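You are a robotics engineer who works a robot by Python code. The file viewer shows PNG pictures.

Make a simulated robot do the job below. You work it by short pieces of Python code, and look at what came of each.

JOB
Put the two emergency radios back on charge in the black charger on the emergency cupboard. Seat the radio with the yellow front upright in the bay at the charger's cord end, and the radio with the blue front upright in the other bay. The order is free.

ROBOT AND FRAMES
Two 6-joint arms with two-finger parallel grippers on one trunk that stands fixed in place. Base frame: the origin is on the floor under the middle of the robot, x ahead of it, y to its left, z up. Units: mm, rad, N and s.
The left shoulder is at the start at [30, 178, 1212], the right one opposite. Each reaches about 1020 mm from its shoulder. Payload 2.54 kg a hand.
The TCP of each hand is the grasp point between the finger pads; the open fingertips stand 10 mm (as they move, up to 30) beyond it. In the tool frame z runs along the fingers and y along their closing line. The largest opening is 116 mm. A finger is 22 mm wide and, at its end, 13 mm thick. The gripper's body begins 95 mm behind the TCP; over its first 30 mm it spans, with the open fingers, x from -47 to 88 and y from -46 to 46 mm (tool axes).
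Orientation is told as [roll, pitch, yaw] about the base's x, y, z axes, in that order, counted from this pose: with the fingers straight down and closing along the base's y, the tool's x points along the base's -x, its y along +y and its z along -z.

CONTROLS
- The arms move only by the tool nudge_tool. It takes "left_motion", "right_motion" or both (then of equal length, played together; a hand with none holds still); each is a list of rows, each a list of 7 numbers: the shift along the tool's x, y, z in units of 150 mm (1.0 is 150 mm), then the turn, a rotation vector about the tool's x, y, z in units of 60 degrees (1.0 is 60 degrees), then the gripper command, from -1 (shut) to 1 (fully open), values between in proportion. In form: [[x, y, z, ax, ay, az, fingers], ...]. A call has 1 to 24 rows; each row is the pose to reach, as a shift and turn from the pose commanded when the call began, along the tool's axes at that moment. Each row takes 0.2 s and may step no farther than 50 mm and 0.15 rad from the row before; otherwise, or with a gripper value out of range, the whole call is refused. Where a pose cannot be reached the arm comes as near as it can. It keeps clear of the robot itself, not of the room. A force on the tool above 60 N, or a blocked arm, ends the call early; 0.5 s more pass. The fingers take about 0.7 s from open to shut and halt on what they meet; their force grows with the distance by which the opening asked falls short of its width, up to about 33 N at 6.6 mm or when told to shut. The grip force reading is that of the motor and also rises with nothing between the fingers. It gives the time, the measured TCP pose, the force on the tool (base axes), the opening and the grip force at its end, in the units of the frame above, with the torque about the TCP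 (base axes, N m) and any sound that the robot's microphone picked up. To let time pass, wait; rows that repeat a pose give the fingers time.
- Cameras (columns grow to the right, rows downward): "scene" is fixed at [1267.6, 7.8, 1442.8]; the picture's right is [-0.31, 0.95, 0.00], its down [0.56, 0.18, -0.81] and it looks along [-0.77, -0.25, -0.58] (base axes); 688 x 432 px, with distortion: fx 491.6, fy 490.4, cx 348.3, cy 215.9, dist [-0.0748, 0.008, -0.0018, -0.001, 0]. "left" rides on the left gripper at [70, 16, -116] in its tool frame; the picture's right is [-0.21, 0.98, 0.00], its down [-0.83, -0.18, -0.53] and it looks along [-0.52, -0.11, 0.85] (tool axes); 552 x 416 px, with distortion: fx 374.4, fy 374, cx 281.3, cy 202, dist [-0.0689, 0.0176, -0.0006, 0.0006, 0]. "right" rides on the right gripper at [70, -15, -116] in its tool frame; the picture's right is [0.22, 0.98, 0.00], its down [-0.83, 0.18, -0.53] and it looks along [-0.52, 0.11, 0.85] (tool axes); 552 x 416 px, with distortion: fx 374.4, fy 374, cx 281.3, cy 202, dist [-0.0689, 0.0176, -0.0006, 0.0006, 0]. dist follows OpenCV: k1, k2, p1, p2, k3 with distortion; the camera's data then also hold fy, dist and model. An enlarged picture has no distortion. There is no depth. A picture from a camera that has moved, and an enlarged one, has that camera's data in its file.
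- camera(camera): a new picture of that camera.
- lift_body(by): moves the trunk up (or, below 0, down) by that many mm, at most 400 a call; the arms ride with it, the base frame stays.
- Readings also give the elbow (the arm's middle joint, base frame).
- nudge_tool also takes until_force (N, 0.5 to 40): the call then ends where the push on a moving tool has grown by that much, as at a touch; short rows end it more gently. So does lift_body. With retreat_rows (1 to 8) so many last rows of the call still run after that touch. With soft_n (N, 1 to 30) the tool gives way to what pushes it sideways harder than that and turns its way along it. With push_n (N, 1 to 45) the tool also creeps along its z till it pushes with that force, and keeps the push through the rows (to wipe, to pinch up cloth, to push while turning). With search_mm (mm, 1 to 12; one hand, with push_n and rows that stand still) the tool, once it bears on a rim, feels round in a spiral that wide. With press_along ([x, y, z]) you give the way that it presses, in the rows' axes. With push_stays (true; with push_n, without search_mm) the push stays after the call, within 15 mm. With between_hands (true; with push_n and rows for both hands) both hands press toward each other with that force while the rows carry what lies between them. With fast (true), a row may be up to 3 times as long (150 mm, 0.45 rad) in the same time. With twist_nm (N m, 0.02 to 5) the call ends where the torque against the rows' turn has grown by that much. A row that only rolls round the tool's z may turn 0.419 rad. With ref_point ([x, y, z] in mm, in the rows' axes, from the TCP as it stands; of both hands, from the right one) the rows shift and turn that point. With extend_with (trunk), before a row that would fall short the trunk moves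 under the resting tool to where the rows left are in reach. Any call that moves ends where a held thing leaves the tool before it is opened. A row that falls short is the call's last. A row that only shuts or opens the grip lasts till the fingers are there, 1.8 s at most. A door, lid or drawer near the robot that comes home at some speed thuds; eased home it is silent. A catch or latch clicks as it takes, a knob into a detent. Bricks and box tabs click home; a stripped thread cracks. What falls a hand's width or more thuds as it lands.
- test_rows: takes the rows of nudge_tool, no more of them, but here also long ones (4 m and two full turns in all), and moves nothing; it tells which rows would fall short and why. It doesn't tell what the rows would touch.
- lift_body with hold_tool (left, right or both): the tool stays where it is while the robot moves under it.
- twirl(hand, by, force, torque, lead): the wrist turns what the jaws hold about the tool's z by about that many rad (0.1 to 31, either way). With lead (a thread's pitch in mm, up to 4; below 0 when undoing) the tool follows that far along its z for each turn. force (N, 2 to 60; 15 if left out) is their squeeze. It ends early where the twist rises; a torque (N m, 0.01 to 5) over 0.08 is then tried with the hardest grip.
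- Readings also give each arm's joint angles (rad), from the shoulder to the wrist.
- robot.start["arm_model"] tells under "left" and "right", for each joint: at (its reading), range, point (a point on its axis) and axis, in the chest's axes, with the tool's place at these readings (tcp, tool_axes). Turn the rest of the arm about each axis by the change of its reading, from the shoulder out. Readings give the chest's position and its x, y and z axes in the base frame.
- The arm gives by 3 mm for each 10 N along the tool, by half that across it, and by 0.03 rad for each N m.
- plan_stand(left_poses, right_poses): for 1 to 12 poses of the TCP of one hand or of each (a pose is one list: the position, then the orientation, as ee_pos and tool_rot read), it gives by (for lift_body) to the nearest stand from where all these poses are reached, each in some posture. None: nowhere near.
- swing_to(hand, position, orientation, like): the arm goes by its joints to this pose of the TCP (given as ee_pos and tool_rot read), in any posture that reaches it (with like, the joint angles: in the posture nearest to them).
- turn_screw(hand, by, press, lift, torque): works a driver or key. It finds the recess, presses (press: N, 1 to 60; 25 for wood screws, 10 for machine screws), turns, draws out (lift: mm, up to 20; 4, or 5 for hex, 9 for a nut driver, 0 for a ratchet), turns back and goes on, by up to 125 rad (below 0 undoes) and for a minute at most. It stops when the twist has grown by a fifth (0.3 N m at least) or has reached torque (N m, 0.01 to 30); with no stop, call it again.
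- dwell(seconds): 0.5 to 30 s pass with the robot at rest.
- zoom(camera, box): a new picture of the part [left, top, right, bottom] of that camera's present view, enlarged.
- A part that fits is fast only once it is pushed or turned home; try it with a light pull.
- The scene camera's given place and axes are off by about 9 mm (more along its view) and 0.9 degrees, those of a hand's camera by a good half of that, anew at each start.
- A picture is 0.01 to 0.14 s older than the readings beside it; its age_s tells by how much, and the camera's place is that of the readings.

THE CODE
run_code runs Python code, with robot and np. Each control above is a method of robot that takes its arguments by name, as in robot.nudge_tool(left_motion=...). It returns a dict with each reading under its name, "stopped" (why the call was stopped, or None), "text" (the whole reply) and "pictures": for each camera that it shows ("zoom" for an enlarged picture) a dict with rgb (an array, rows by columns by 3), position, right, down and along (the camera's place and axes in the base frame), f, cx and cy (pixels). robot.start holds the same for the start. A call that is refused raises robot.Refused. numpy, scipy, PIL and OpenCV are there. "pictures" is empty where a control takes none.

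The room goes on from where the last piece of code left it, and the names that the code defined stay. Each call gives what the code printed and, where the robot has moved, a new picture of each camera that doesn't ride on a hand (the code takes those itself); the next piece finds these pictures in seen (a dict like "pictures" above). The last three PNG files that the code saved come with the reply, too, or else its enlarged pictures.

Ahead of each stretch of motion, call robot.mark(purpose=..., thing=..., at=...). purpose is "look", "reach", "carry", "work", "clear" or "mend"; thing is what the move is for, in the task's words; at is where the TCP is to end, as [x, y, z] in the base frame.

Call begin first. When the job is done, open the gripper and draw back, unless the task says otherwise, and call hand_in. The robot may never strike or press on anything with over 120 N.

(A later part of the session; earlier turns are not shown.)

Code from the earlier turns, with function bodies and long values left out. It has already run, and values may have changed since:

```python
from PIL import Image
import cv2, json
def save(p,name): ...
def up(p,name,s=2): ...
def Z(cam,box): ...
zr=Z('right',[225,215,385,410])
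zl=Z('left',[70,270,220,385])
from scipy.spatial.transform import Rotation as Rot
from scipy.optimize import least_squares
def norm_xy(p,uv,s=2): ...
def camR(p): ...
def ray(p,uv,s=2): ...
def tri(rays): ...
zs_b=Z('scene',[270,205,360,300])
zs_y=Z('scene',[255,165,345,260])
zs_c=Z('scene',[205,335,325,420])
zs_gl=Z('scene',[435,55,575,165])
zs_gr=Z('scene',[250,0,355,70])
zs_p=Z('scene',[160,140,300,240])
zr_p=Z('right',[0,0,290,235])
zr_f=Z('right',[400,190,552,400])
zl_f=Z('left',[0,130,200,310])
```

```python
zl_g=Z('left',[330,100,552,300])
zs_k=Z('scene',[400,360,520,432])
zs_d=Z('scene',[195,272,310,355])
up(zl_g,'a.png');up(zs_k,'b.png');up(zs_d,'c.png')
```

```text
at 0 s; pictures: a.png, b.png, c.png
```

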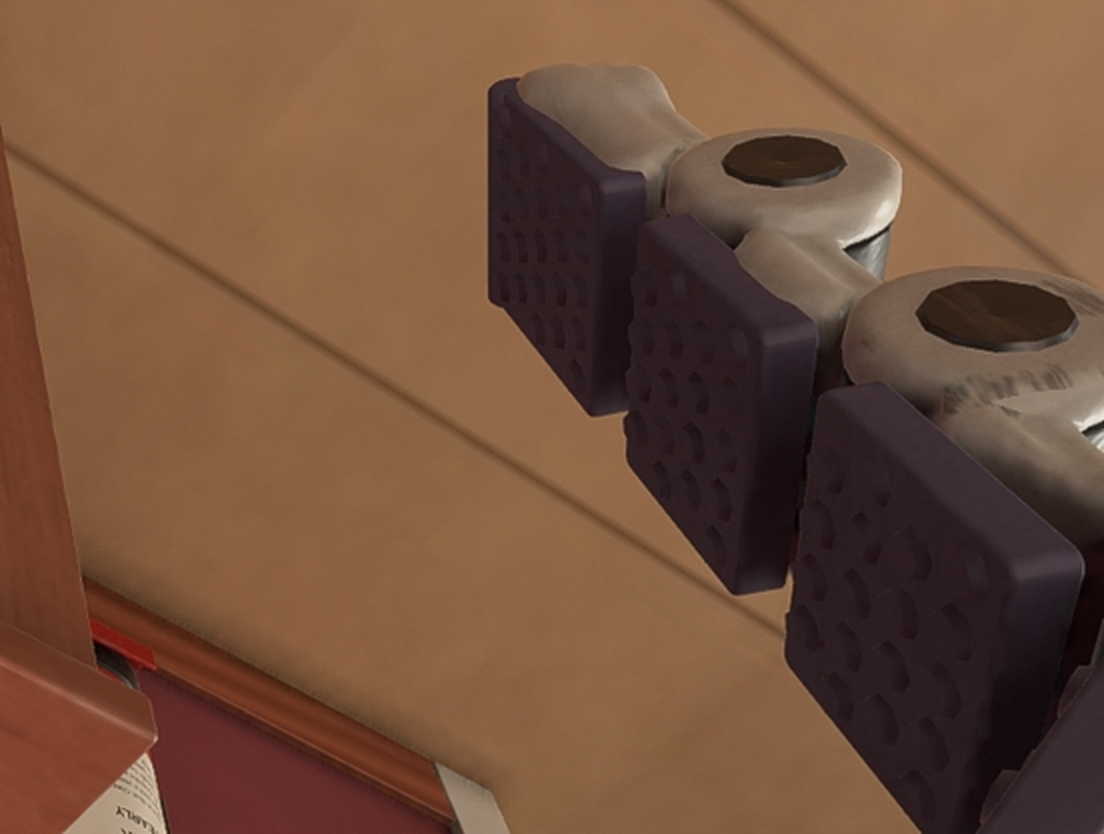

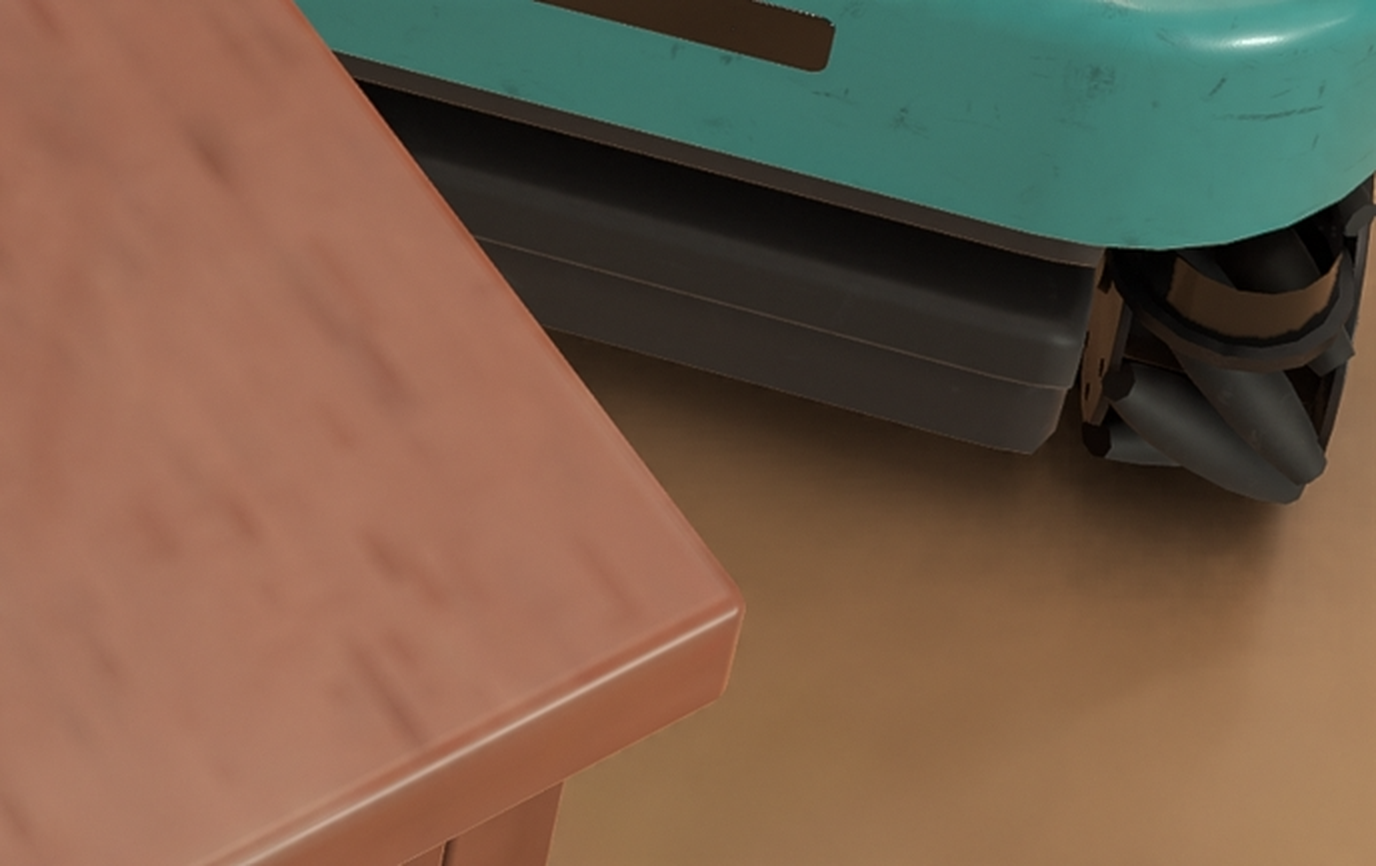

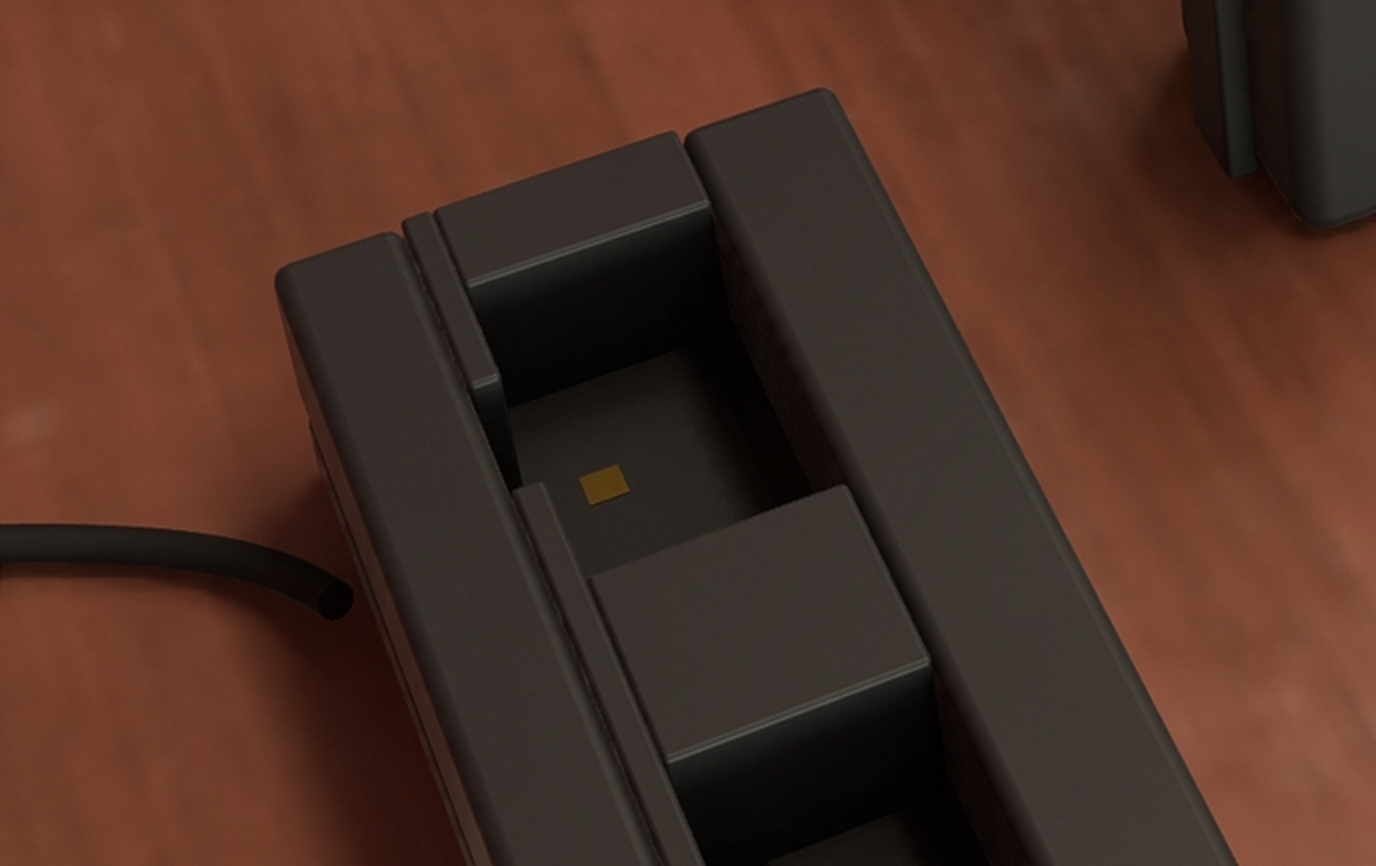

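```python
def upg(p,name,s=2,g=0.6):
    a=(255*(np.asarray(p['rgb'])/255.)**g).astype('uint8')
    im=Image.fromarray(a); im.resize((im.width*s,im.height*s),Image.LANCZOS).save(name)
zr_c=Z('right',[228,315,342,402])
zr_y=Z('right',[260,218,370,335])
zr_b=Z('right',[290,265,380,380])
upg(zr_c,'a.png');upg(zr_y,'b.png');upg(zr_b,'c.png')
```

```text
at 0 s; pictures: a.png, b.png, c.png
```

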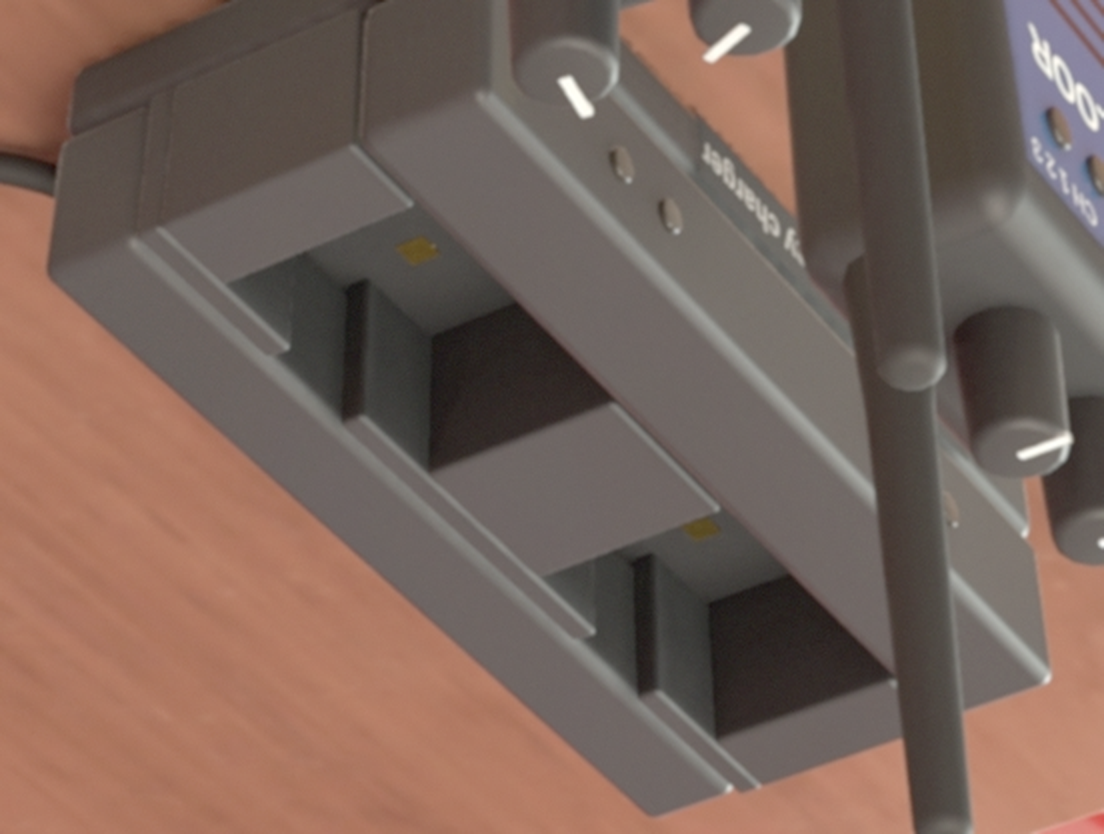

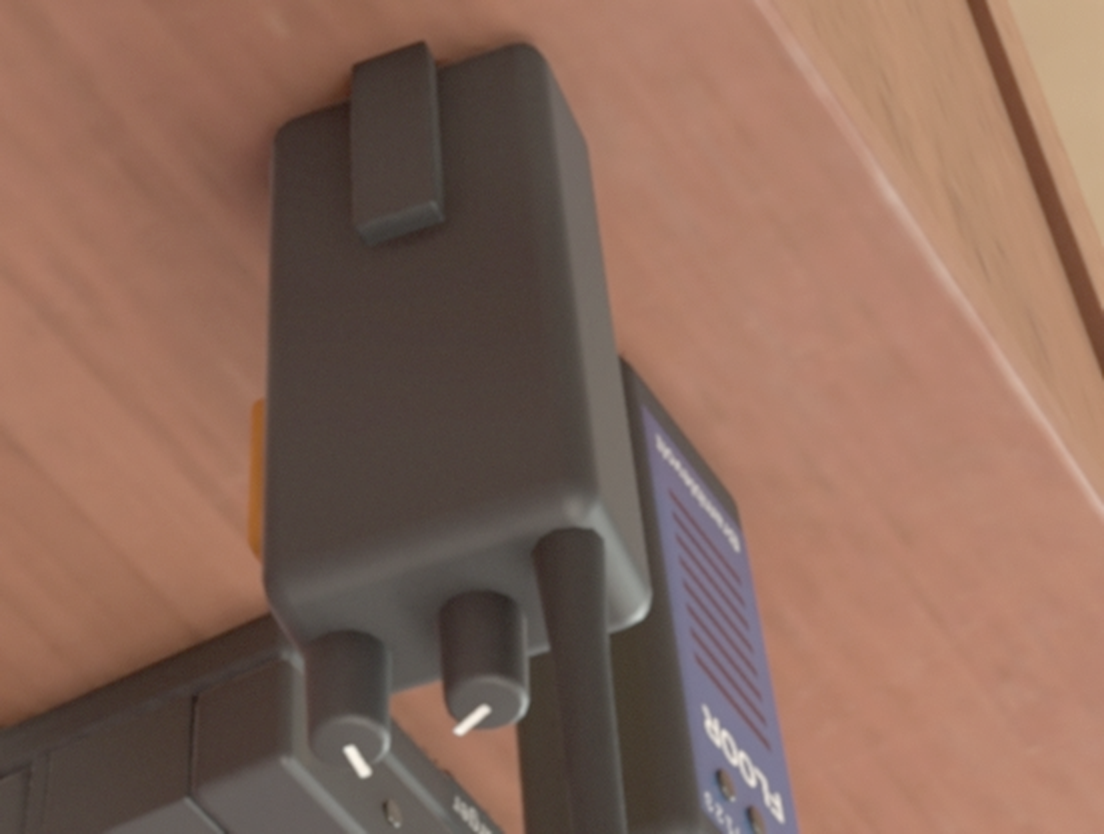

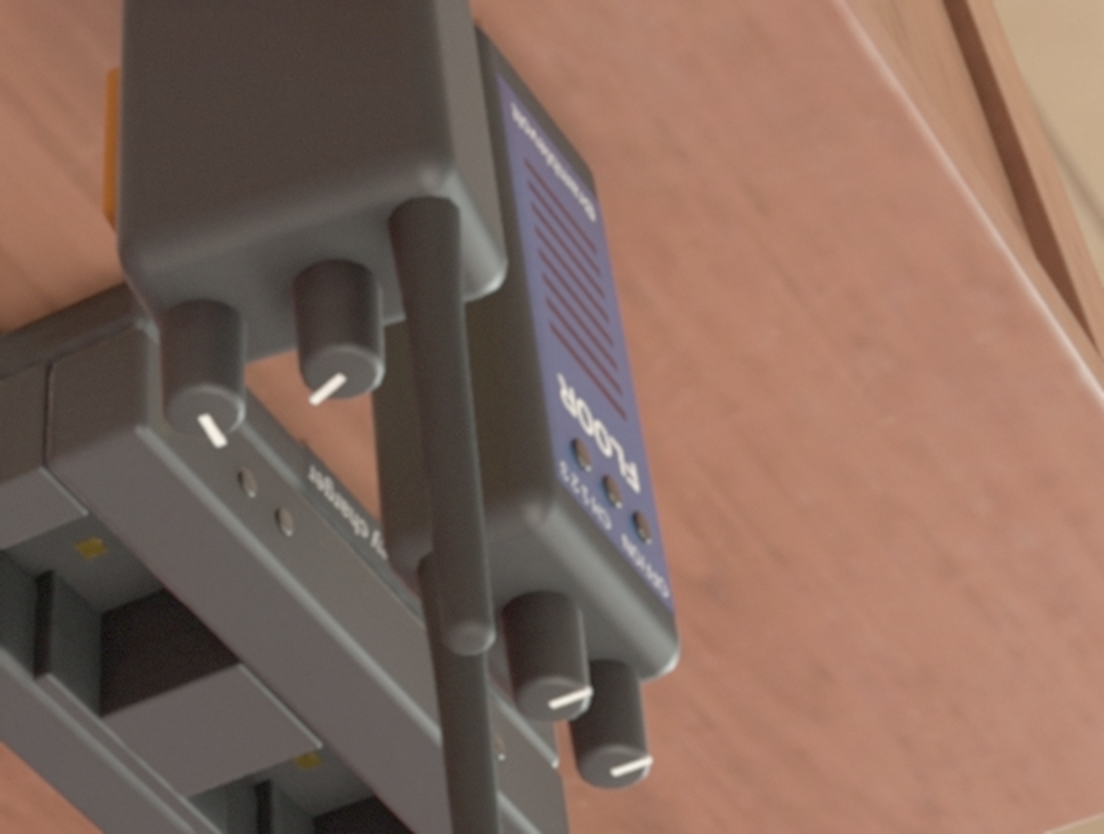

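```python
R_DOWN=np.diag([-1.,1,-1])
def toolR(rpy): return Rot.from_euler('xyz',rpy).as_matrix()@R_DOWN
def rpy_of(R): return Rot.from_matrix(R@R_DOWN.T).as_euler('xyz')
def pose(r,h): return np.array(r[h+'_ee_pos'],float),toolR(r[h+'_tool_rot'])
def Rz(a): return np.array([[np.cos(a),-np.sin(a),0],[np.sin(a),np.cos(a),0],[0,0,1.]])
class NS(dict):
    __getattr__=dict.__getitem__
P0={};SG={}
def par(n,v,s): P0[n]=float(v);SG[n]=s
for c,sp,sr in(('s',6,.6),('l',3,.35),('r',3,.35)):
    for i in range(3): par(f'{c}t{i}',0,sp*(1.5 if i==2 else 1)); par(f'{c}r{i}',0,sr)
for n,v,s in [('px',11,1.5),('py1',68,5),('pz1',-17,2),('py2',68,5),('pz2',-42,10),('py3',68,5),('pz3',-67,10),('zt',853,30),
 ('cx',862,30),('cy',-264,30),('ca',44.5,5),('ch',44,8),('hv',19,5),('u1',18,5),('u2',78,9),('u3',98,9),('sw',11,5),('st',5,3),('dep',30,8),('ku',10,5),('kv',-5,8),
 ('W',57,6),('T',34,6),('H',125,15),('rr',4.5,.7),('Bx',700,30),('By',-245,30),('Ba',45,15),('Yx',628,30),('Yy',-302,30),('Ya',-52,15),
 ('k1u',18,5),('k1v',0,5),('k2u',-4,5),('k2v',0,5),('kh',143,15),('au',-20,5),('av',-7,5),('ah',198,20),('lu',13,5),('lh',100,20),
 ('lw',24,5),('l0',12,10),('l1',112,15),('rw',9,4),('rt',5,3),('r0',2,3),('r1',48,10),('pt',3.5,1.5),('pw',10,4),('p0',70,15),('p1',105,15)]: par(n,v,s)
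def camc(p,c,q):
    R=camR(p) if '_R' not in p else p['_R']; p['_R']=R
    return np.array(p['position'],float)+R@np.array([q[f'{c}t{i}'] for i in range(3)]), R@cv2.Rodrigues(np.radians([q[f'{c}r{i}'] for i in range(3)]))[0]
def CH(q,u,v,w=0): return np.array([q.cx,q.cy,q.zt+q.ch])+Rz(np.radians(q.ca))@np.array([u,v,w])
FR={'B':lambda q:(np.array([q.Bx,q.By,q.zt]),Rz(np.radians(q.Ba))),'Y':lambda q:(np.array([q.Yx,q.Yy,q.zt]),Rz(np.radians(q.Ya)))}
def RD(q,k,u,v,w):
    o,R=FR[k](q); return o+R@np.array([u,v,w])
TP={'L0':pose(robot.start,'left'),'R0':pose(robot.start,'right')}
def TL(k,x,y,z): return TP[k][0]+TP[k][1]@np.array([x,y,z])
OB=[];SIL=[]
def ob(p,c,lst,sig=.4,s=2):
    for e,uv in lst: OB.append((p,c,e,compile(e,'e','eval'),norm_xy(p,uv,s),sig))
def sil(p,c,k,lst,sig=.4,s=2):
    for uv in lst: SIL.append((p,c,k,norm_xy(p,uv,s),sig))
def C(u,v,w='0'): return f'CH(q,{u},{v},{w})'
UC='(u1+u2)/2'
ob(zs_d,'s',[(C('-u3','-hv'),(433,209)),(C('-u3','hv'),(676,129)),(C('-u2','hv'),(712,204)),(C('-u2','-hv'),(467,286)),
 (C(f'-{UC}-sw','-hv'),(499,378)),(C(f'-{UC}-sw','-hv-st'),(472,386)),(C(f'-{UC}+sw','-hv'),(542,481)),(C(f'-{UC}+sw','-hv-st'),(513,490)),
 (C('-u1','-hv'),(588,578)),(C('-u1','hv'),(846,483)),(C('u1','hv'),(932,662)),(C('u1','-hv'),(667,763)),(C(f'-{UC}-ku','kv','-dep'),(604,485))])
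ob(zs_c,'s',[(C('u1','-hv'),(551,109)),(C('u1','hv'),(804,14)),(C(f'{UC}-sw','-hv'),(588,219)),(C(f'{UC}-sw','-hv-st'),(560,229)),(C(f'{UC}+sw','-hv'),(639,339)),(C(f'{UC}+sw','-hv-st'),(609,349)),
 (C('u2','-hv'),(693,452)),(C('u2','hv'),(962,341)),(C('u3','hv'),(1010,441)),(C('u3','-hv'),(737,557)),(C(f'{UC}-ku','kv','-dep'),(693,316))])
ob(zl,'l',[(C('-u1','hv'),(374,366)),(C('u1','hv'),(560,434)),(C('u1','-hv'),(490,543)),(C('-u1','-hv'),(308,476)),(C(f'{UC}-sw','-hv'),(584,577)),(C(f'{UC}+sw','-hv'),(688,618)),(C(f'-{UC}+sw','-hv'),(203,444)),
 (C('u2','hv'),(864,549)),(C('u3','hv'),(945,578)),(C('u3','-hv'),(862,680)),(C('u2','-hv'),(783,650))],.5)
ob(zr_c,'r',[(C('-u3','hv'),(357,143)),(C('-u3','-hv'),(160,226)),(C('-u2','hv'),(415,205)),(C('-u2','-hv'),(226,283)),(C('-u1','hv'),(616,400)),(C('-u1','-hv'),(429,473)),(C('u1','hv'),(721,509)),(C('u1','-hv'),(543,576)),
 (C('u2','-hv'),(716,741)),(C('u2','hv'),(893,678)),(C('u3','-hv'),(762,785)),(C(f'-{UC}+sw','-hv'),(363,414)),(C(f'{UC}+sw','-hv'),(659,689)),(C(f'-{UC}-sw','-hv'),(291,347)),(C(f'{UC}-sw','-hv'),(596,631)),
 (C(f'-{UC}-ku','kv','-dep'),(418,250)),(C(f'{UC}-ku','kv','-dep'),(701,527)),(C('-u1','-hv','-dep'),(432,335)),(C('u2','-hv','-dep'),(709,604))],.5)
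# finger pins
def PIN(k,sx,sy,i): return f"TL('{k}',{sx}*px,{sy}*py{i},pz{i})"
ob(zs_gl,'s',[(PIN('L0',-1,-1,1),(247,587)),(PIN('L0',-1,-1,2),(259,474)),(PIN('L0',-1,-1,3),(270,356)),(PIN('L0',-1,1,1),(1002,690)),(PIN('L0',-1,1,2),(1036,573)),(PIN('L0',-1,1,3),(1072,451))],.6)
ob(zs_gr,'s',[(PIN('R0',-1,-1,1),(262,498)),(PIN('R0',-1,-1,2),(242,343)),(PIN('R0',-1,-1,3),(222,184)),(PIN('R0',-1,1,1),(1090,579)),(PIN('R0',-1,1,2),(1090,419)),(PIN('R0',-1,1,3),(1091,254))],.6)
ob(zr_p,'r',[(PIN('R0',1,-1,1),(339,593)),(PIN('R0',1,-1,2),(183,739))],.4)
ob(zr_f,'r',[(PIN('R0',1,1,1),(794,206)),(PIN('R0',1,1,2),(955,405))],.4)
ob(zl_f,'l',[(PIN('L0',1,-1,1),(381,407)),(PIN('L0',1,-1,2),(187,627))],.4)
ob(zl_g,'l',[(PIN('L0',1,1,1),(784,158)),(PIN('L0',1,1,2),(997,312))],.4)
# paper marks
for i,(a,b) in enumerate([((819,218),(450,30)),((779,229),(423,56)),((659,261),(346,131)),((812,311),(525,207)),((610,465),(483,447)),((702,597),(627,590)),((401,390),(261,360)),((1059,575),(857,547)),((424,831),(579,798)),((594,719),(622,707))]):
    X,_=tri([ray(zs_p,a),ray(zr_p,b)]); par(f'mx{i}',X[0],50);par(f'my{i}',X[1],50)
    e=f'np.array([mx{i},my{i},zt+.4])'; ob(zs_p,'s',[(e,a)]);ob(zr_p,'r',[(e,b)],.5)
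par('kx',870,50);par('ky',33,50);e='np.array([kx,ky,zt-1])'
ob(zs_k,'s',[(e,(743,604))],1.2);ob(zr_f,'r',[(e,(586,684))],1.2);ob(zl_g,'l',[(e,(158,738))],1.2)
def D(k,s): return f"RD(q,'{k}',{s})"
K1='k1u,k1v,kh';K2='k2u,k2v,kh';AN='au,av,ah'
ob(zs_y,'s',[(D('Y',K1),(535,212)),(D('Y',K2),(654,190)),(D('B',AN),(683,150)),(D('Y','lu,T/2+1,lh'),(609,416)),(D('Y','-lu,T/2+1,lh'),(735,393)),
 (D('Y','lw,T/2,l1'),(546,373)),(D('Y','-lw,T/2,l1'),(785,331)),(D('Y','lw,T/2,l0'),(589,781)),(D('Y','W/2+pt,-pw,p1'),(471,360)),(D('Y','W/2+pt,pw,p0'),(503,548))],.5)
ob(zs_p,'s',[(D('Y',AN),(1325,120))],.6)
ob(zs_b,'s',[(D('B',K1),(705,168)),(D('B',K2),(651,96)),(D('B','rw,-T/2-rt,r1'),(580,573)),(D('B','rw,-T/2,r1'),(603,567)),(D('B','-rw,-T/2-rt,r1'),(550,521)),(D('B','-rw,-T/2,r1'),(572,515)),(D('B','rw,-T/2-rt,r0'),(597,768)),
 (D('B','W/2+pt,-pw,p1'),(688,391)),(D('B','W/2+pt,pw,p1'),(780,367)),(D('B','W/2+pt,pw,p0'),(788,524)),(D('B','W/2+pt,-pw,p0'),(698,552))],.5)
ob(zr_y,'r',[(D('Y',K1),(352,741)),(D('Y',K2),(490,702)),(D('Y','rw,-T/2-rt,r0'),(353,64)),(D('Y','-rw,-T/2-rt,r0'),(426,39)),(D('Y','rw,-T/2-rt,r1'),(357,229)),(D('Y','-rw,-T/2-rt,r1'),(435,202)),(D('Y','-rw,-T/2,r1'),(446,219)),(D('Y','rw,-T/2,r1'),(368,247))],.5)
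ob(zr_b,'r',[(D('B',K1),(615,766)),(D('B',K2),(555,699)),(D('Y',AN),(469,640)),(D('B','-lu,T/2+1,lh'),(581,454)),(D('B','0,T/2+1,lh'),(612,490)),(D('B','lu,T/2+1,lh'),(643,525)),
 (D('B','-lw,T/2,l0'),(499,73)),(D('B','lw,T/2,l0'),(595,196)),(D('B','-lw,T/2,l1'),(556,484)),(D('B','lw,T/2,l1'),(674,618))],.5)
ob(zr,'r',[(D('B',AN),(643,795))],.8)
ob(zl_f,'l',[(D('Y','-lw,T/2,l0'),(212,207)),(D('B','-lw,T/2,l0'),(416,345))],.6)
sil(zs_b,'s','B',[(800,290),(818,740),(514,170),(540,480),(740,792),(770,218)])
sil(zs_y,'s','Y',[(806,300),(814,430),(486,290),(527,650),(630,820),(598,234)])
sil(zr_y,'r','Y',[(273,150),(263,570),(590,160),(619,350),(320,108),(480,53),(415,687)])
sil(zr_y,'r','B',[(518,690),(523,820),(680,422)])
sil(zl_f,'l','Y',[(95,97),(0,160),(185,122)],.6)
sil(zl_f,'l','B',[(380,357),(200,562)],.6)
EDG=[(i,j) for i in range(8) for j in range(i+1,8) if bin(i^j).count('1')==1]
E0=np.array([e[0] for e in EDG]);E1=np.array([e[1] for e in EDG])
SGN=np.array([[(i&1)*2-1,((i>>1)&1)*2-1,((i>>2)&1)*2-1] for i in range(8)],float)
def sil_res(q,o,d,k):
    O,R=FR[k](q); V=SGN*(np.array([q.W,q.T,q.H])/2-q.rr)+[0,0,q.H/2]; V=V@R.T+O-o
    V=V-np.outer(V@d,d); a=V[E0];b=V[E1]-a
    t=np.clip(-(a*b).sum(1)/((b*b).sum(1)+1e-9),0,1)
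    return np.linalg.norm(a+t[:,None]*b,axis=1).min()-q.rr
def resid(q,raw=False):
    env=dict(q);env.update(q=q,CH=CH,RD=RD,TL=TL,np=np);out=[];cc={};rw=[]
    for p,c,e,ce,xy,sg in OB:
        if id(p) not in cc: cc[id(p)]=camc(p,c,q)
        o,R=cc[id(p)];X=R.T@(eval(ce,env)-o);r=(X[:2]-xy*X[2]);out+=list(r/sg);rw.append((c,e,r))
    for p,c,k,xy,sg in SIL:
        if id(p) not in cc: cc[id(p)]=camc(p,c,q)
        o,R=cc[id(p)];d=R@np.array([*xy,1]);r=sil_res(q,o,d/np.linalg.norm(d),k);out.append(r/sg);rw.append((c,'sil'+k,np.array([r])))
    return rw if raw else out
Q=NS(P0)
def solve(show=1.0):
    global Q,SD
    N=list(P0);x0=np.array([Q.get(n,P0[n]) for n in N]);m=np.array([P0[n] for n in N]);s=np.array([SG[n] for n in N])
    f=lambda x:np.r_[resid(NS(zip(N,x))),(x-m)/s]
    r=least_squares(f,x0,loss='soft_l1',f_scale=2,x_scale='jac',max_nfev=25)
    Q=NS(zip(N,r.x));SD=dict(zip(N,np.sqrt(np.diag(np.linalg.inv(r.jac.T@r.jac)))))
    print('cost',r.cost,len(r.fun));print(', '.join(f'{n}={Q[n]:.2f}±{SD[n]:.2f}' for n in N if n[:2] not in('mx','my')))
    for c,e,rr in resid(Q,True):
        if np.linalg.norm(rr)>show: print(c,e,rr)
solve()
```

```text
cost 159.01294979286246 399
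st0=-2.86±1.40, sr0=-0.62±0.07, st1=1.92±1.67, sr1=-0.43±0.09, st2=-7.33±1.43, sr2=0.09±0.06, lt0=1.25±0.39, lr0=-0.08±0.10, lt1=3.77±1.02, lr1=0.36±0.09, lt2=-1.78±1.46, lr2=-0.13±0.08, rt0=-6.16±0.33, rr0=-0.39±0.07, rt1=-4.33±1.00, rr1=0.17±0.07, rt2=-5.50±1.46, rr2=-0.29±0.08, px=11.57±0.54, py1=70.40±0.25, pz1=-16.17±1.66, py2=70.98±0.26, pz2=-40.16±1.67, py3=71.69±0.32, pz3=-64.17±1.69, zt=849.94±1.79, cx=875.12±0.64, cy=-266.46±0.62, ca=45.15±0.10, ch=43.94±0.37, hv=19.36±0.08, u1=18.38±0.14, u2=81.38±0.19, u3=99.43±0.23, sw=11.19±0.15, st=4.60±0.23, dep=21.42±0.40, ku=3.16±0.49, kv=-8.35±0.50, W=55.58±0.33, T=32.91±0.30, H=122.41±0.51, rr=0.58±0.08, Bx=712.87±0.54, By=-246.49±0.44, Ba=44.81±0.34, Yx=638.62±0.50, Yy=-306.62±0.40, Ya=-54.09±0.38, k1u=19.69±0.33, k1v=1.75±0.35, k2u=-3.11±0.32, k2v=1.64±0.34, kh=141.18±0.41, au=-20.73±0.39, av=-6.58±0.43, ah=197.03±0.53, lu=12.10±0.31, lh=103.46±0.46, lw=22.35±0.25, l0=14.80±0.51, l1=115.62±0.51, rw=7.66±0.18, rt=5.05±0.31, r0=-0.51±0.58, r1=48.66±0.41, pt=5.42±0.37, pw=8.33±0.27, p0=69.58±0.56, p1=104.98±0.62, kx=880.50±1.25, ky=36.80±0.86
s CH(q,(u1+u2)/2-ku,kv,-dep) [1.17 1.06]
r CH(q,-(u1+u2)/2-ku,kv,-dep) [-7.37 -1.21]
r CH(q,(u1+u2)/2-ku,kv,-dep) [-6.45 -0.17]
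r CH(q,-u1,-hv,-dep) [-0.09  5.73]
r CH(q,u2,-hv,-dep) [0.26 5.68]
s RD(q,'Y',W/2+pt,-pw,p1) [ 0.01 -1.01]
r RD(q,'B',lw,T/2,l0) [0.43 1.04]
at 0 s; pictures: none, as the robot has not moved
```

```python
for i,o in enumerate(OB):
    if o[1]=='r' and '-ku' in o[2]:
        e=o[2].replace('-ku','+ku');OB[i]=(o[0],o[1],e,compile(e,'e','eval'),o[4],o[5])
SG['rr']=.1;P0['rr']=4.0;Q['rr']=4.;Q['W']=59;Q['T']=35
solve(.8)
def proj(p,c,X,s=2,q=None):
    o,R=camc(p,c,q or Q);Y=(np.atleast_2d(X)-o)@R
    K=np.array([[p['f'],0,p['cx']],[0,p.get('fy',p['f']),p['cy']],[0,0,1.]])
    uv=cv2.projectPoints(Y.reshape(-1,1,3),np.zeros(3),np.zeros(3),K,np.array(p['dist'],float) if 'dist' in p else np.zeros(5))[0][:,0]
    return (uv+.5)*s-.5
def box_edges(O,R,lo,hi):
    V=np.where(SGN>0,hi,lo)@R.T+O; return [(V[i],V[j]) for i,j in EDG]
def radio_edges(O,R):
    q=Q;return box_edges(O,R,[-q.W/2,-q.T/2,0],[q.W/2,q.T/2,q.H])+box_edges(O,R,[q.W/2,-q.pw,q.p0],[q.W/2+q.pt,q.pw,q.p1])+box_edges(O,R,[-q.rw,-q.T/2-q.rt,0],[q.rw,-q.T/2,q.r1])
def bay_edges():
    q=Q;E=[]
    for s in(1,-1):
        V=[CH(q,s*q.u1,-q.hv),CH(q,s*q.u2,-q.hv),CH(q,s*q.u2,q.hv),CH(q,s*q.u1,q.hv)];E+=[(V[i],V[(i+1)%4]) for i in range(4)]
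    return E
def overlay(p,c,groups,name,s=2,g=.6):
    a=(255*(np.asarray(p['rgb'])/255.)**g).astype('uint8');a=cv2.resize(a,None,fx=s,fy=s,interpolation=cv2.INTER_CUBIC)
    for E,col in zip(groups,[(0,255,0),(255,0,0),(0,200,255),(255,255,0)]):
        for A,B in E:
            uv=proj(p,c,np.linspace(A,B,8),s)
            if np.abs(uv).max()<2e4: cv2.polylines(a,[np.round(uv*16).astype(np.int32)],False,col,1,cv2.LINE_AA,4)
    Image.fromarray(a).save(name)
G=[bay_edges(),radio_edges(*FR['B'](Q)),radio_edges(*FR['Y'](Q))]
overlay(zs_b,'s',G,'a.png');overlay(zr,'r',G,'b.png')
```

```text
cost 49.44526151308021 399
st0=-3.70±1.39, sr0=-0.67±0.06, st1=1.47±1.66, sr1=-0.39±0.09, st2=-8.20±1.43, sr2=0.13±0.05, lt0=1.35±0.39, lr0=-0.03±0.10, lt1=3.66±1.02, lr1=0.30±0.08, lt2=-1.98±1.46, lr2=-0.14±0.08, rt0=-5.98±0.32, rr0=-0.33±0.07, rt1=-4.37±1.00, rr1=0.10±0.07, rt2=-5.70±1.47, rr2=-0.25±0.08, px=11.73±0.54, py1=70.50±0.25, pz1=-16.08±1.67, py2=71.07±0.26, pz2=-40.11±1.68, py3=71.73±0.32, pz3=-64.11±1.70, zt=849.22±1.79, cx=875.21±0.64, cy=-267.24±0.61, ca=45.10±0.10, ch=43.98±0.35, hv=19.40±0.08, u1=18.37±0.14, u2=81.58±0.18, u3=99.53±0.23, sw=11.20±0.15, st=4.63±0.23, dep=27.98±0.36, ku=9.70±0.42, kv=-8.09±0.25, W=56.67±0.30, T=33.15±0.25, H=123.65±0.51, rr=4.03±0.10, Bx=713.11±0.53, By=-247.14±0.43, Ba=45.02±0.33, Yx=638.29±0.49, Yy=-307.12±0.40, Ya=-54.13±0.38, k1u=19.73±0.32, k1v=1.96±0.35, k2u=-3.08±0.32, k2v=1.93±0.34, kh=141.51±0.40, au=-20.73±0.38, av=-6.24±0.42, ah=197.47±0.52, lu=12.11±0.30, lh=103.64±0.44, lw=22.43±0.24, l0=14.95±0.50, l1=115.82±0.48, rw=7.67±0.18, rt=4.82±0.30, r0=-0.28±0.57, r1=49.07±0.39, pt=5.01±0.36, pw=8.36±0.27, p0=69.89±0.54, p1=105.37±0.64, kx=880.78±1.25, ky=36.43±0.85
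s RD(q,'Y',-lw,T/2,l1) [-0.74 -0.43]
s RD(q,'Y',W/2+pt,-pw,p1) [-0.02 -1.21]
s RD(q,'B',W/2+pt,-pw,p1) [0.21 0.92]
r RD(q,'B',lw,T/2,l0) [0.41 1.19]
r silB [-0.82]
at 0 s; pictures: a.png, b.png
```

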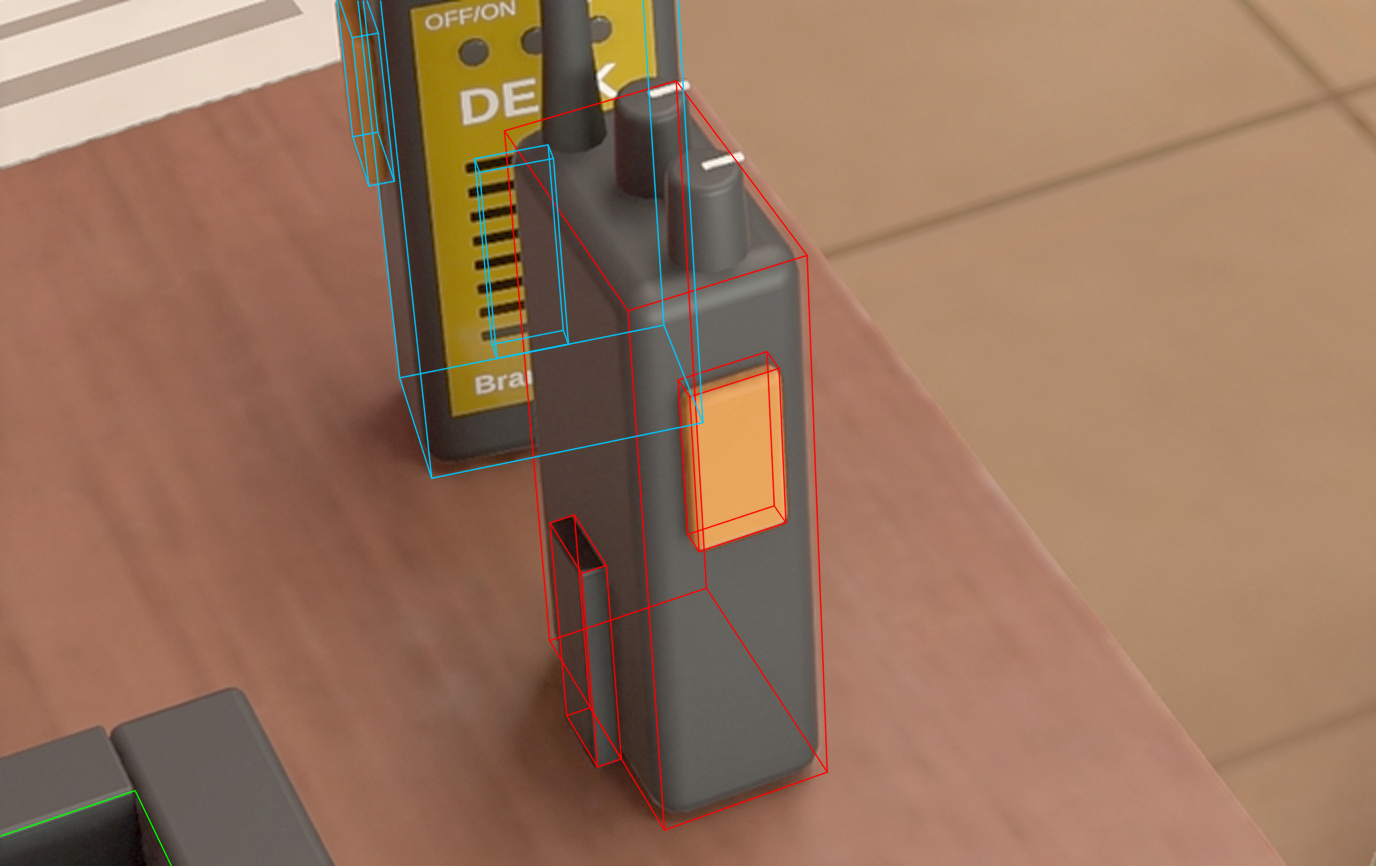

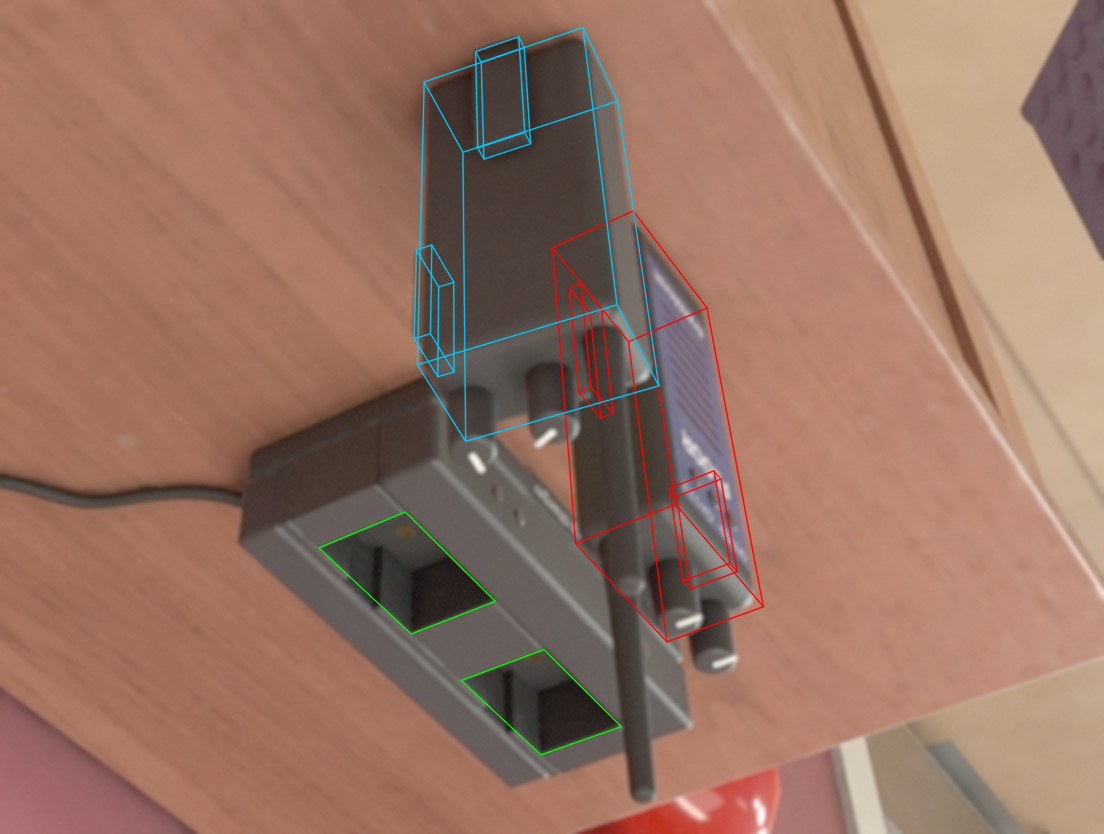

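```python
def tool_from(head,tilt,camup):
    h,t=np.radians([head,tilt]);z=np.array([np.cos(h)*np.cos(t),np.sin(h)*np.cos(t),-np.sin(t)])
    x=np.array([np.cos(h)*np.sin(t),np.sin(h)*np.sin(t),np.cos(t)])*(1 if camup else -1)
    return np.array([x,np.cross(z,x),z]).T
def targets():
    q=Q;uc=(q.u1+q.u2)/2;T={}
    R=tool_from(q.Ba-90,15,True);T['Bg']=(RD(q,'B',0,0,49.5)-10*R[:,2],R)
    R=tool_from(q.ca-90,15,True);T['Bp']=(CH(q,uc,0,-q.dep+49.5)-10*R[:,2],R)
    R=tool_from(q.Ya,28,False);T['Yg']=(RD(q,'Y',0,0,73)-10*R[:,2],R)
    R=tool_from(q.ca,28,False);T['Yp']=(CH(q,-uc,0,-q.dep+73)-10*R[:,2],R)
    return T
T=targets()
def pl(p,R): return [float(x) for x in list(p)+list(rpy_of(R))]
for k,v in T.items(): print(k,np.array(pl(*v)))
UP=np.array([0,0,1.])
print(robot.plan_stand(left_poses=[pl(*T['Bg']),pl(*T['Bp']),pl(T['Bp'][0]+50*UP,T['Bp'][1])],right_poses=[pl(*T['Yg']),pl(*T['Yp']),pl(T['Yp'][0]+50*UP,T['Yp'][1])])['text'])
def ik(hand,p,R,dz=0):
    sh=np.array([30,178 if hand=='left' else -178,1212+dz]);w=p-245*R[:,2]-sh
    a=np.arctan2(w[1],w[0]);r=np.hypot(*w[:2])-100;d=np.hypot(r,w[2]);L1,L2=353.7,326.4
    b=np.arctan2(r,w[2]);j2=b-np.arccos(np.clip((L1**2+d*d-L2**2)/(2*L1*d),-1,1));j4=b+np.arccos(np.clip((L2**2+d*d-L1**2)/(2*L2*d),-1,1))
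    M=Rz(-a)@R@R_DOWN.T@Rot.from_euler('y',np.pi/2).as_matrix()
    e=Rot.from_matrix(M).as_euler('XYX');s=1 if hand=='left' else -1
    return np.array([s*a,j2,j4,-s*e[0],e[1],-s*e[2],d])
print(ik('left',*TP['L0']),ik('right',*TP['R0']))
def rows_of(p0,R0,poses,gaps):
    return [[*map(float,R0.T@(p-p0)/150),*map(float,Rot.from_matrix(R0.T@R).as_rotvec()/np.radians(60)),float(np.clip(g/58-1,-1,1))] for (p,R),g in zip(poses,gaps)]
def slerp(R0,R1,t): return R0@Rot.from_rotvec(t*Rot.from_matrix(R0.T@R1).as_rotvec()).as_matrix()
def trap(n,a=.25):
    t=np.arange(1,n+1)/n;v=1/(1-a)
    return np.where(t<a,v*t*t/(2*a),np.where(t>1-a,1-v*(1-t)**2/(2*a),v*(t-a/2)))
dz=-150
for k,v in T.items(): print(k,ik('left' if k[0]=='B' else 'right',*v,dz))
p0,R0_=TP['L0'];p0=p0+dz*UP
pre=T['Bg'][0]-70*T['Bg'][1][:,2]
print(pre,np.linalg.norm(Rot.from_matrix(R0_.T@T['Bg'][1]).as_rotvec()))
for t in np.linspace(0,1,11):
    p=p0+(pre-p0)*t;R=slerp(R0_,T['Bg'][1],t);print(round(t,1),p,p-245*R[:,2],ik('left',p,R,dz))
for d in(0,-100,-150,-200):
    print(d,robot.test_rows(left_motion=rows_of(*TP['L0'],[(x-d*UP,R) for x,R in[(pre,T['Bg'][1]),T['Bg'],(T['Bp'][0]+45*UP,T['Bp'][1]),T['Bp']]],[80]*4))['text'])
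```

```text
Bg [ 706.28 -240.31  901.31    0.      1.31    2.36]
Bp [ 903.65 -225.02  917.31    0.      1.31    2.36]
Yg [ 633.12 -299.96  926.91    0.     -1.08   -0.94]
Yp [ 833.7  -308.89  942.91   -0.     -1.08    0.79]
by: None
[ -0.3    0.58   2.1   -0.     1.57   0.3  494.34] [  0.49   0.13   2.13   0.     1.57  -0.49 370.99]
Bg [ -0.46   1.02   2.61   0.88   0.42   2.22 477.45]
Bp [ -0.32   1.41   2.01   1.03   0.53   2.05 649.52]
Yg [ -0.11   0.7    2.66  -1.02   1.12   1.31 379.87]
Yp [  0.41   1.14   2.05   1.05   1.24  -1.39 610.31]
[ 658.46 -192.51  919.42] 2.5265217506452227
0.0 [579.8   6.9 947.5] [ 580.53    5.92 1192.5 ] [ -0.3    0.58   2.1   -0.     1.57   0.3  494.34]
0.1 [587.67 -13.04 944.69] [ 599.89   23.71 1186.61] [ -0.26   0.63   2.09   0.16   1.58   0.46 505.99]
0.2 [595.53 -32.98 941.88] [ 611.42   42.06 1174.57] [ -0.23   0.66   2.11   0.32   1.56   0.62 509.69]
0.3 [603.4  -52.92 939.08] [ 614.9    58.54 1156.95] [ -0.2    0.69   2.15   0.47   1.53   0.78 505.97]
0.4 [611.26 -72.87 936.27] [ 610.61   70.83 1134.7 ] [ -0.18   0.71   2.22   0.62   1.46   0.95 495.78]
0.5 [619.13 -92.81 933.46] [ 599.32   76.9  1109.06] [ -0.18   0.73   2.3    0.75   1.37   1.12 480.54]
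0.6 [ 626.99 -112.75  930.65] [ 582.25   75.08 1081.46] [ -0.18   0.75   2.4    0.86   1.25   1.29 462.17]
0.7 [ 634.86 -132.69  927.85] [ 560.97   64.23 1053.49] [ -0.21   0.77   2.5    0.95   1.09   1.47 443.1 ]
0.8 [ 642.72 -152.63  925.04] [ 537.35   43.78 1026.75] [ -0.26   0.81   2.6    1.01   0.9    1.65 426.26]
0.9 [ 650.59 -172.57  922.23] [ 513.37   13.74 1002.75] [ -0.33   0.85   2.68   1.02   0.68   1.86 414.77]
1.0 [ 658.46 -192.51  919.42] [491.07 -25.23 982.83] [ -0.42   0.9    2.74   0.93   0.45   2.16 411.55]
0 left hand would fall short: row 1, 3, 4 (row 1: joint 3 at its end (1 is at the shoulder); short by 16.0 mm and 0.157 rad; the last pose is in reach with the trunk moved by -150.0 mm; with extend_with the robot looks for a place from which the rows are in reach)
-100 left hand would fall short: row 4 (row 4: joint 2 at its end (1 is at the shoulder); short by 17.0 mm and 0.0 rad; the last pose is in reach with the trunk moved by -50.0 mm; with extend_with the robot looks for a place from which the rows are in reach)
-150 every row is in reach
-200 every row is in reach
at 0 s; pictures: scene
```

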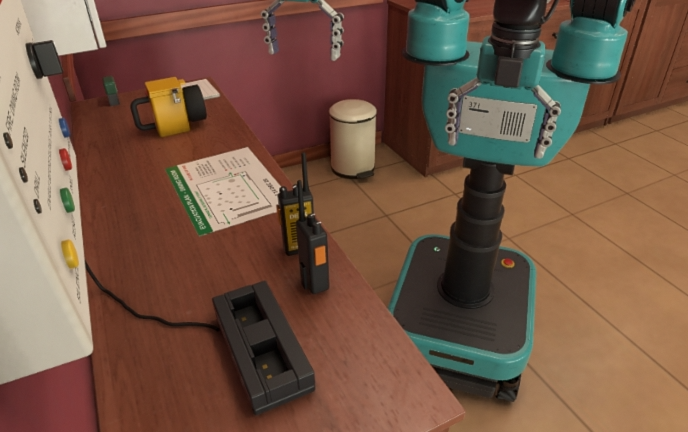

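```python
print(robot.plan_stand(left_poses=[pl(*T['Bg']),pl(*T['Bp']),pl(T['Bp'][0]+50*UP,T['Bp'][1])])['text'])
print(robot.plan_stand(right_poses=[pl(*T['Yg']),pl(*T['Yp']),pl(T['Yp'][0]+50*UP,T['Yp'][1])])['text'])
preY=T['Yg'][0]-75*T['Yg'][1][:,2]
for d in(-150,-180,-210):
    print(d,robot.test_rows(right_motion=rows_of(*TP['R0'],[(x-d*UP,R) for x,R in[(preY,T['Yg'][1]),T['Yg'],(T['Yp'][0]+45*UP,T['Yp'][1]),T['Yp']]],[60]*4))['text'])
def grid(lo,hi,n=(4,4,5)): return np.array(np.meshgrid(*[np.linspace(a,b,k) for a,b,k in zip(lo,hi,n)])).reshape(3,-1).T
def hand_pts(g):
    ext=np.sqrt(50**2-(40-(116-g)/2)**2)-30
    return np.vstack([grid([-12,s*g/2,-72+ext],[12,s*(g/2+22),10+ext],(3,3,10)) for s in(1,-1)]+[grid([-47,-46,-135],[88,46,-95],(10,8,3)),grid([-55,-55,-290],[55,55,-135])])
def boxd(X,O,R,lo,hi):
    Y=(X-O)@R;return np.linalg.norm(np.maximum(np.maximum(np.array(lo)-Y,Y-np.array(hi)),0),axis=1).min()
def clear(p,R,g,radios=None):
    X=hand_pts(g)@R.T+p;q=Q;O=CH(q,0,0,-q.ch);Rc=Rz(np.radians(q.ca))
    out=[boxd(X,O,Rc,[-1000,-200,-800],[220,211,0]),boxd(X,O,Rc,[-100,-44,0],[100,44,44])]
    for O,Rr in radios or [FR['B'](q),FR['Y'](q)]:
        out.append(min(boxd(X,O,Rr,[-28.4,-16.6,0],[28.4,16.6,142]),boxd(X,O,Rr,[-27,-12,0],[-15,0,200]),boxd(X,O,Rr,[28,-9,70],[33.5,9,106]),boxd(X,O,Rr,[-8,-21.5,0],[8,0,49])))
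    return np.array(out)
def bez(P,t):
    P=[np.array(x,float) for x in P]
    while len(P)>1:P=[a+(b-a)*t for a,b in zip(P,P[1:])]
    return P[0]
dz=-180;p0=TP['L0'][0]+dz*UP;Rg=T['Bg'][1];pre=T['Bg'][0]-60*Rg[:,2]
for t in trap(24,.2)[1::2]:
    p=bez([p0,pre-90*Rg[:,2],pre],t);R=slerp(TP['L0'][1],Rg,t);print(round(t,2),p,clear(p,R,116-36*t),ik('left',p,R,dz))
print(clear(*T['Bg'],80),clear(*T['Bp'],80),clear(TP['R0'][0]+dz*UP,TP['R0'][1],116))
```

```text
by: None
by: -100.0
-150 every row is in reach
-180 every row is in reach
-210 every row is in reach
0.02 [580.86   0.66 918.46] [134.38 287.34 185.47 199.58] [ -0.3    0.59   2.09   0.03   1.58   0.34 497.91]
0.09 [584.25 -17.61 921.08] [121.25 268.11 165.54 182.36] [ -0.28   0.61   2.08   0.14   1.58   0.45 506.13]
0.19 [590.12 -44.47 924.37] [106.86 241.95 138.07 155.8 ] [ -0.26   0.64   2.08   0.3    1.56   0.62 511.64]
0.29 [596.99 -70.47 926.79] [ 98.26 219.19 114.03 134.66] [ -0.24   0.65   2.11   0.46   1.52   0.8  508.78]
0.4 [604.67 -94.67 928.22] [ 92.95 200.2   94.47 121.67] [ -0.22   0.67   2.16   0.61   1.44   0.98 498.48]
0.5 [ 613.17 -117.05  928.65] [ 85.47 184.23  75.51 116.39] [ -0.22   0.68   2.24   0.74   1.34   1.15 482.58]
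0.6 [ 622.48 -137.63  928.08] [ 78.6  170.57  59.84 112.35] [ -0.23   0.69   2.34   0.86   1.21   1.33 463.48]
0.71 [ 632.61 -156.4   926.52] [ 64.76 158.06  49.18  95.77] [ -0.25   0.72   2.44   0.95   1.04   1.51 444.11]
0.81 [ 643.55 -173.37  923.96] [ 47.01 146.5   42.94  64.07] [ -0.3    0.75   2.53   1.     0.85   1.7  427.76]
0.91 [ 654.9  -188.04  920.53] [ 44.52 136.43  33.96  32.67] [ -0.36   0.79   2.61   1.     0.64   1.91 417.93]
0.98 [ 662.64 -196.63  917.82] [ 48.34 130.5   28.18  15.53] [ -0.41   0.82   2.65   0.96   0.49   2.09 415.92]
1.0 [ 665.29 -199.34  916.83] [ 49.58 128.63  26.53  13.21] [ -0.42   0.83   2.66   0.92   0.44   2.17 416.12]
[34.05 68.71  8.64 12.43] [ 47.28   6.05  62.03 169.7 ] [106.31 362.76 247.08 164.88]
at 0 s; pictures: scene
```

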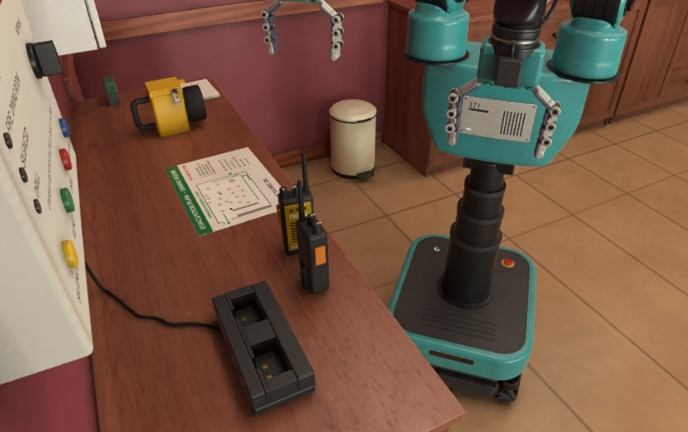

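```python
def brief(r,h):
    print('t',r['time_s'],'stopped',r['stopped'],'|',*[f"{k}={r[h+'_'+k]}" for k in('ee_pos','tool_rot','force','ft_torque','finger_gap','finger_force','joint angles')],r.get('chest position'))
    for l in r['text'].split('\n'):
        if not l.startswith(('left_','right_','time_s','trunk','chest')): print('  ',l)
pre=T['Bg'][0]-75*Rg[:,2]
robot.mark(purpose='reach',thing='radio with the blue front',at=[float(x) for x in T['Bg'][0]])
r=robot.lift_body(by=-180);brief(r,'left');brief(r,'right')
r_low=r
p0,R0_=pose(r,'left');ts=trap(24,.2)
rows=rows_of(p0,R0_,[(bez([p0,pre-80*Rg[:,2],pre],t),slerp(R0_,Rg,t)) for t in ts],[116-36*t for t in ts])
tr=robot.test_rows(left_motion=rows)['text'];print(tr)
if 'every row is in reach' in tr and not r['stopped']:
    r=robot.nudge_tool(left_motion=rows);brief(r,'left')
    print(pre,rpy_of(Rg))
r_pre=r
L1=robot.camera(camera='left')['pictures']['left']
overlay(L1,'l',G,'a.png')
zs1=Z('scene',[265,170,435,310]);upg(zs1,'b.png',g=.8)
```

```text
t 2.6 stopped None | ee_pos=[580.9, 8.3, 918.0] tool_rot=[0.004, 0.003, 0.0] force=[0.6, 0.7, 0.9] ft_torque=[0.02, 0.0, -0.05] finger_gap=115.9 finger_force=0.1 joint angles=[-0.302, 0.572, 0.0, 2.096, -0.002, 1.571, 0.302] [3.6, -0.7, 1031.0]
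t 2.6 stopped None | ee_pos=[403.9, -378.2, 967.4] tool_rot=[0.002, 0.001, 0.002] force=[0.0, 0.1, 0.1] ft_torque=[0.0, -0.02, 0.0] finger_gap=115.8 finger_force=0.1 joint angles=[0.492, 0.119, 0.0, 2.112, 0.002, 1.571, -0.492] [3.6, -0.7, 1031.0]
every row is in reach
t 9.0 stopped None | ee_pos=[653.7, -190.3, 921.9] tool_rot=[0.012, 1.31, 2.37] force=[-0.1, 0.1, 0.1] ft_torque=[-0.03, 0.0, 0.0] finger_gap=78.9 finger_force=0.1 joint angles=[-0.414, 0.789, 0.0, 2.684, 0.941, 0.449, 2.155] [3.6, -1.0, 1031.3]
   left joints allow a turn about the tool's z of: [5.061, -0.873]
[ 655.04 -189.1   920.72] [0.   1.31 2.36]
at 9 s; pictures: scene, a.png, b.png
```

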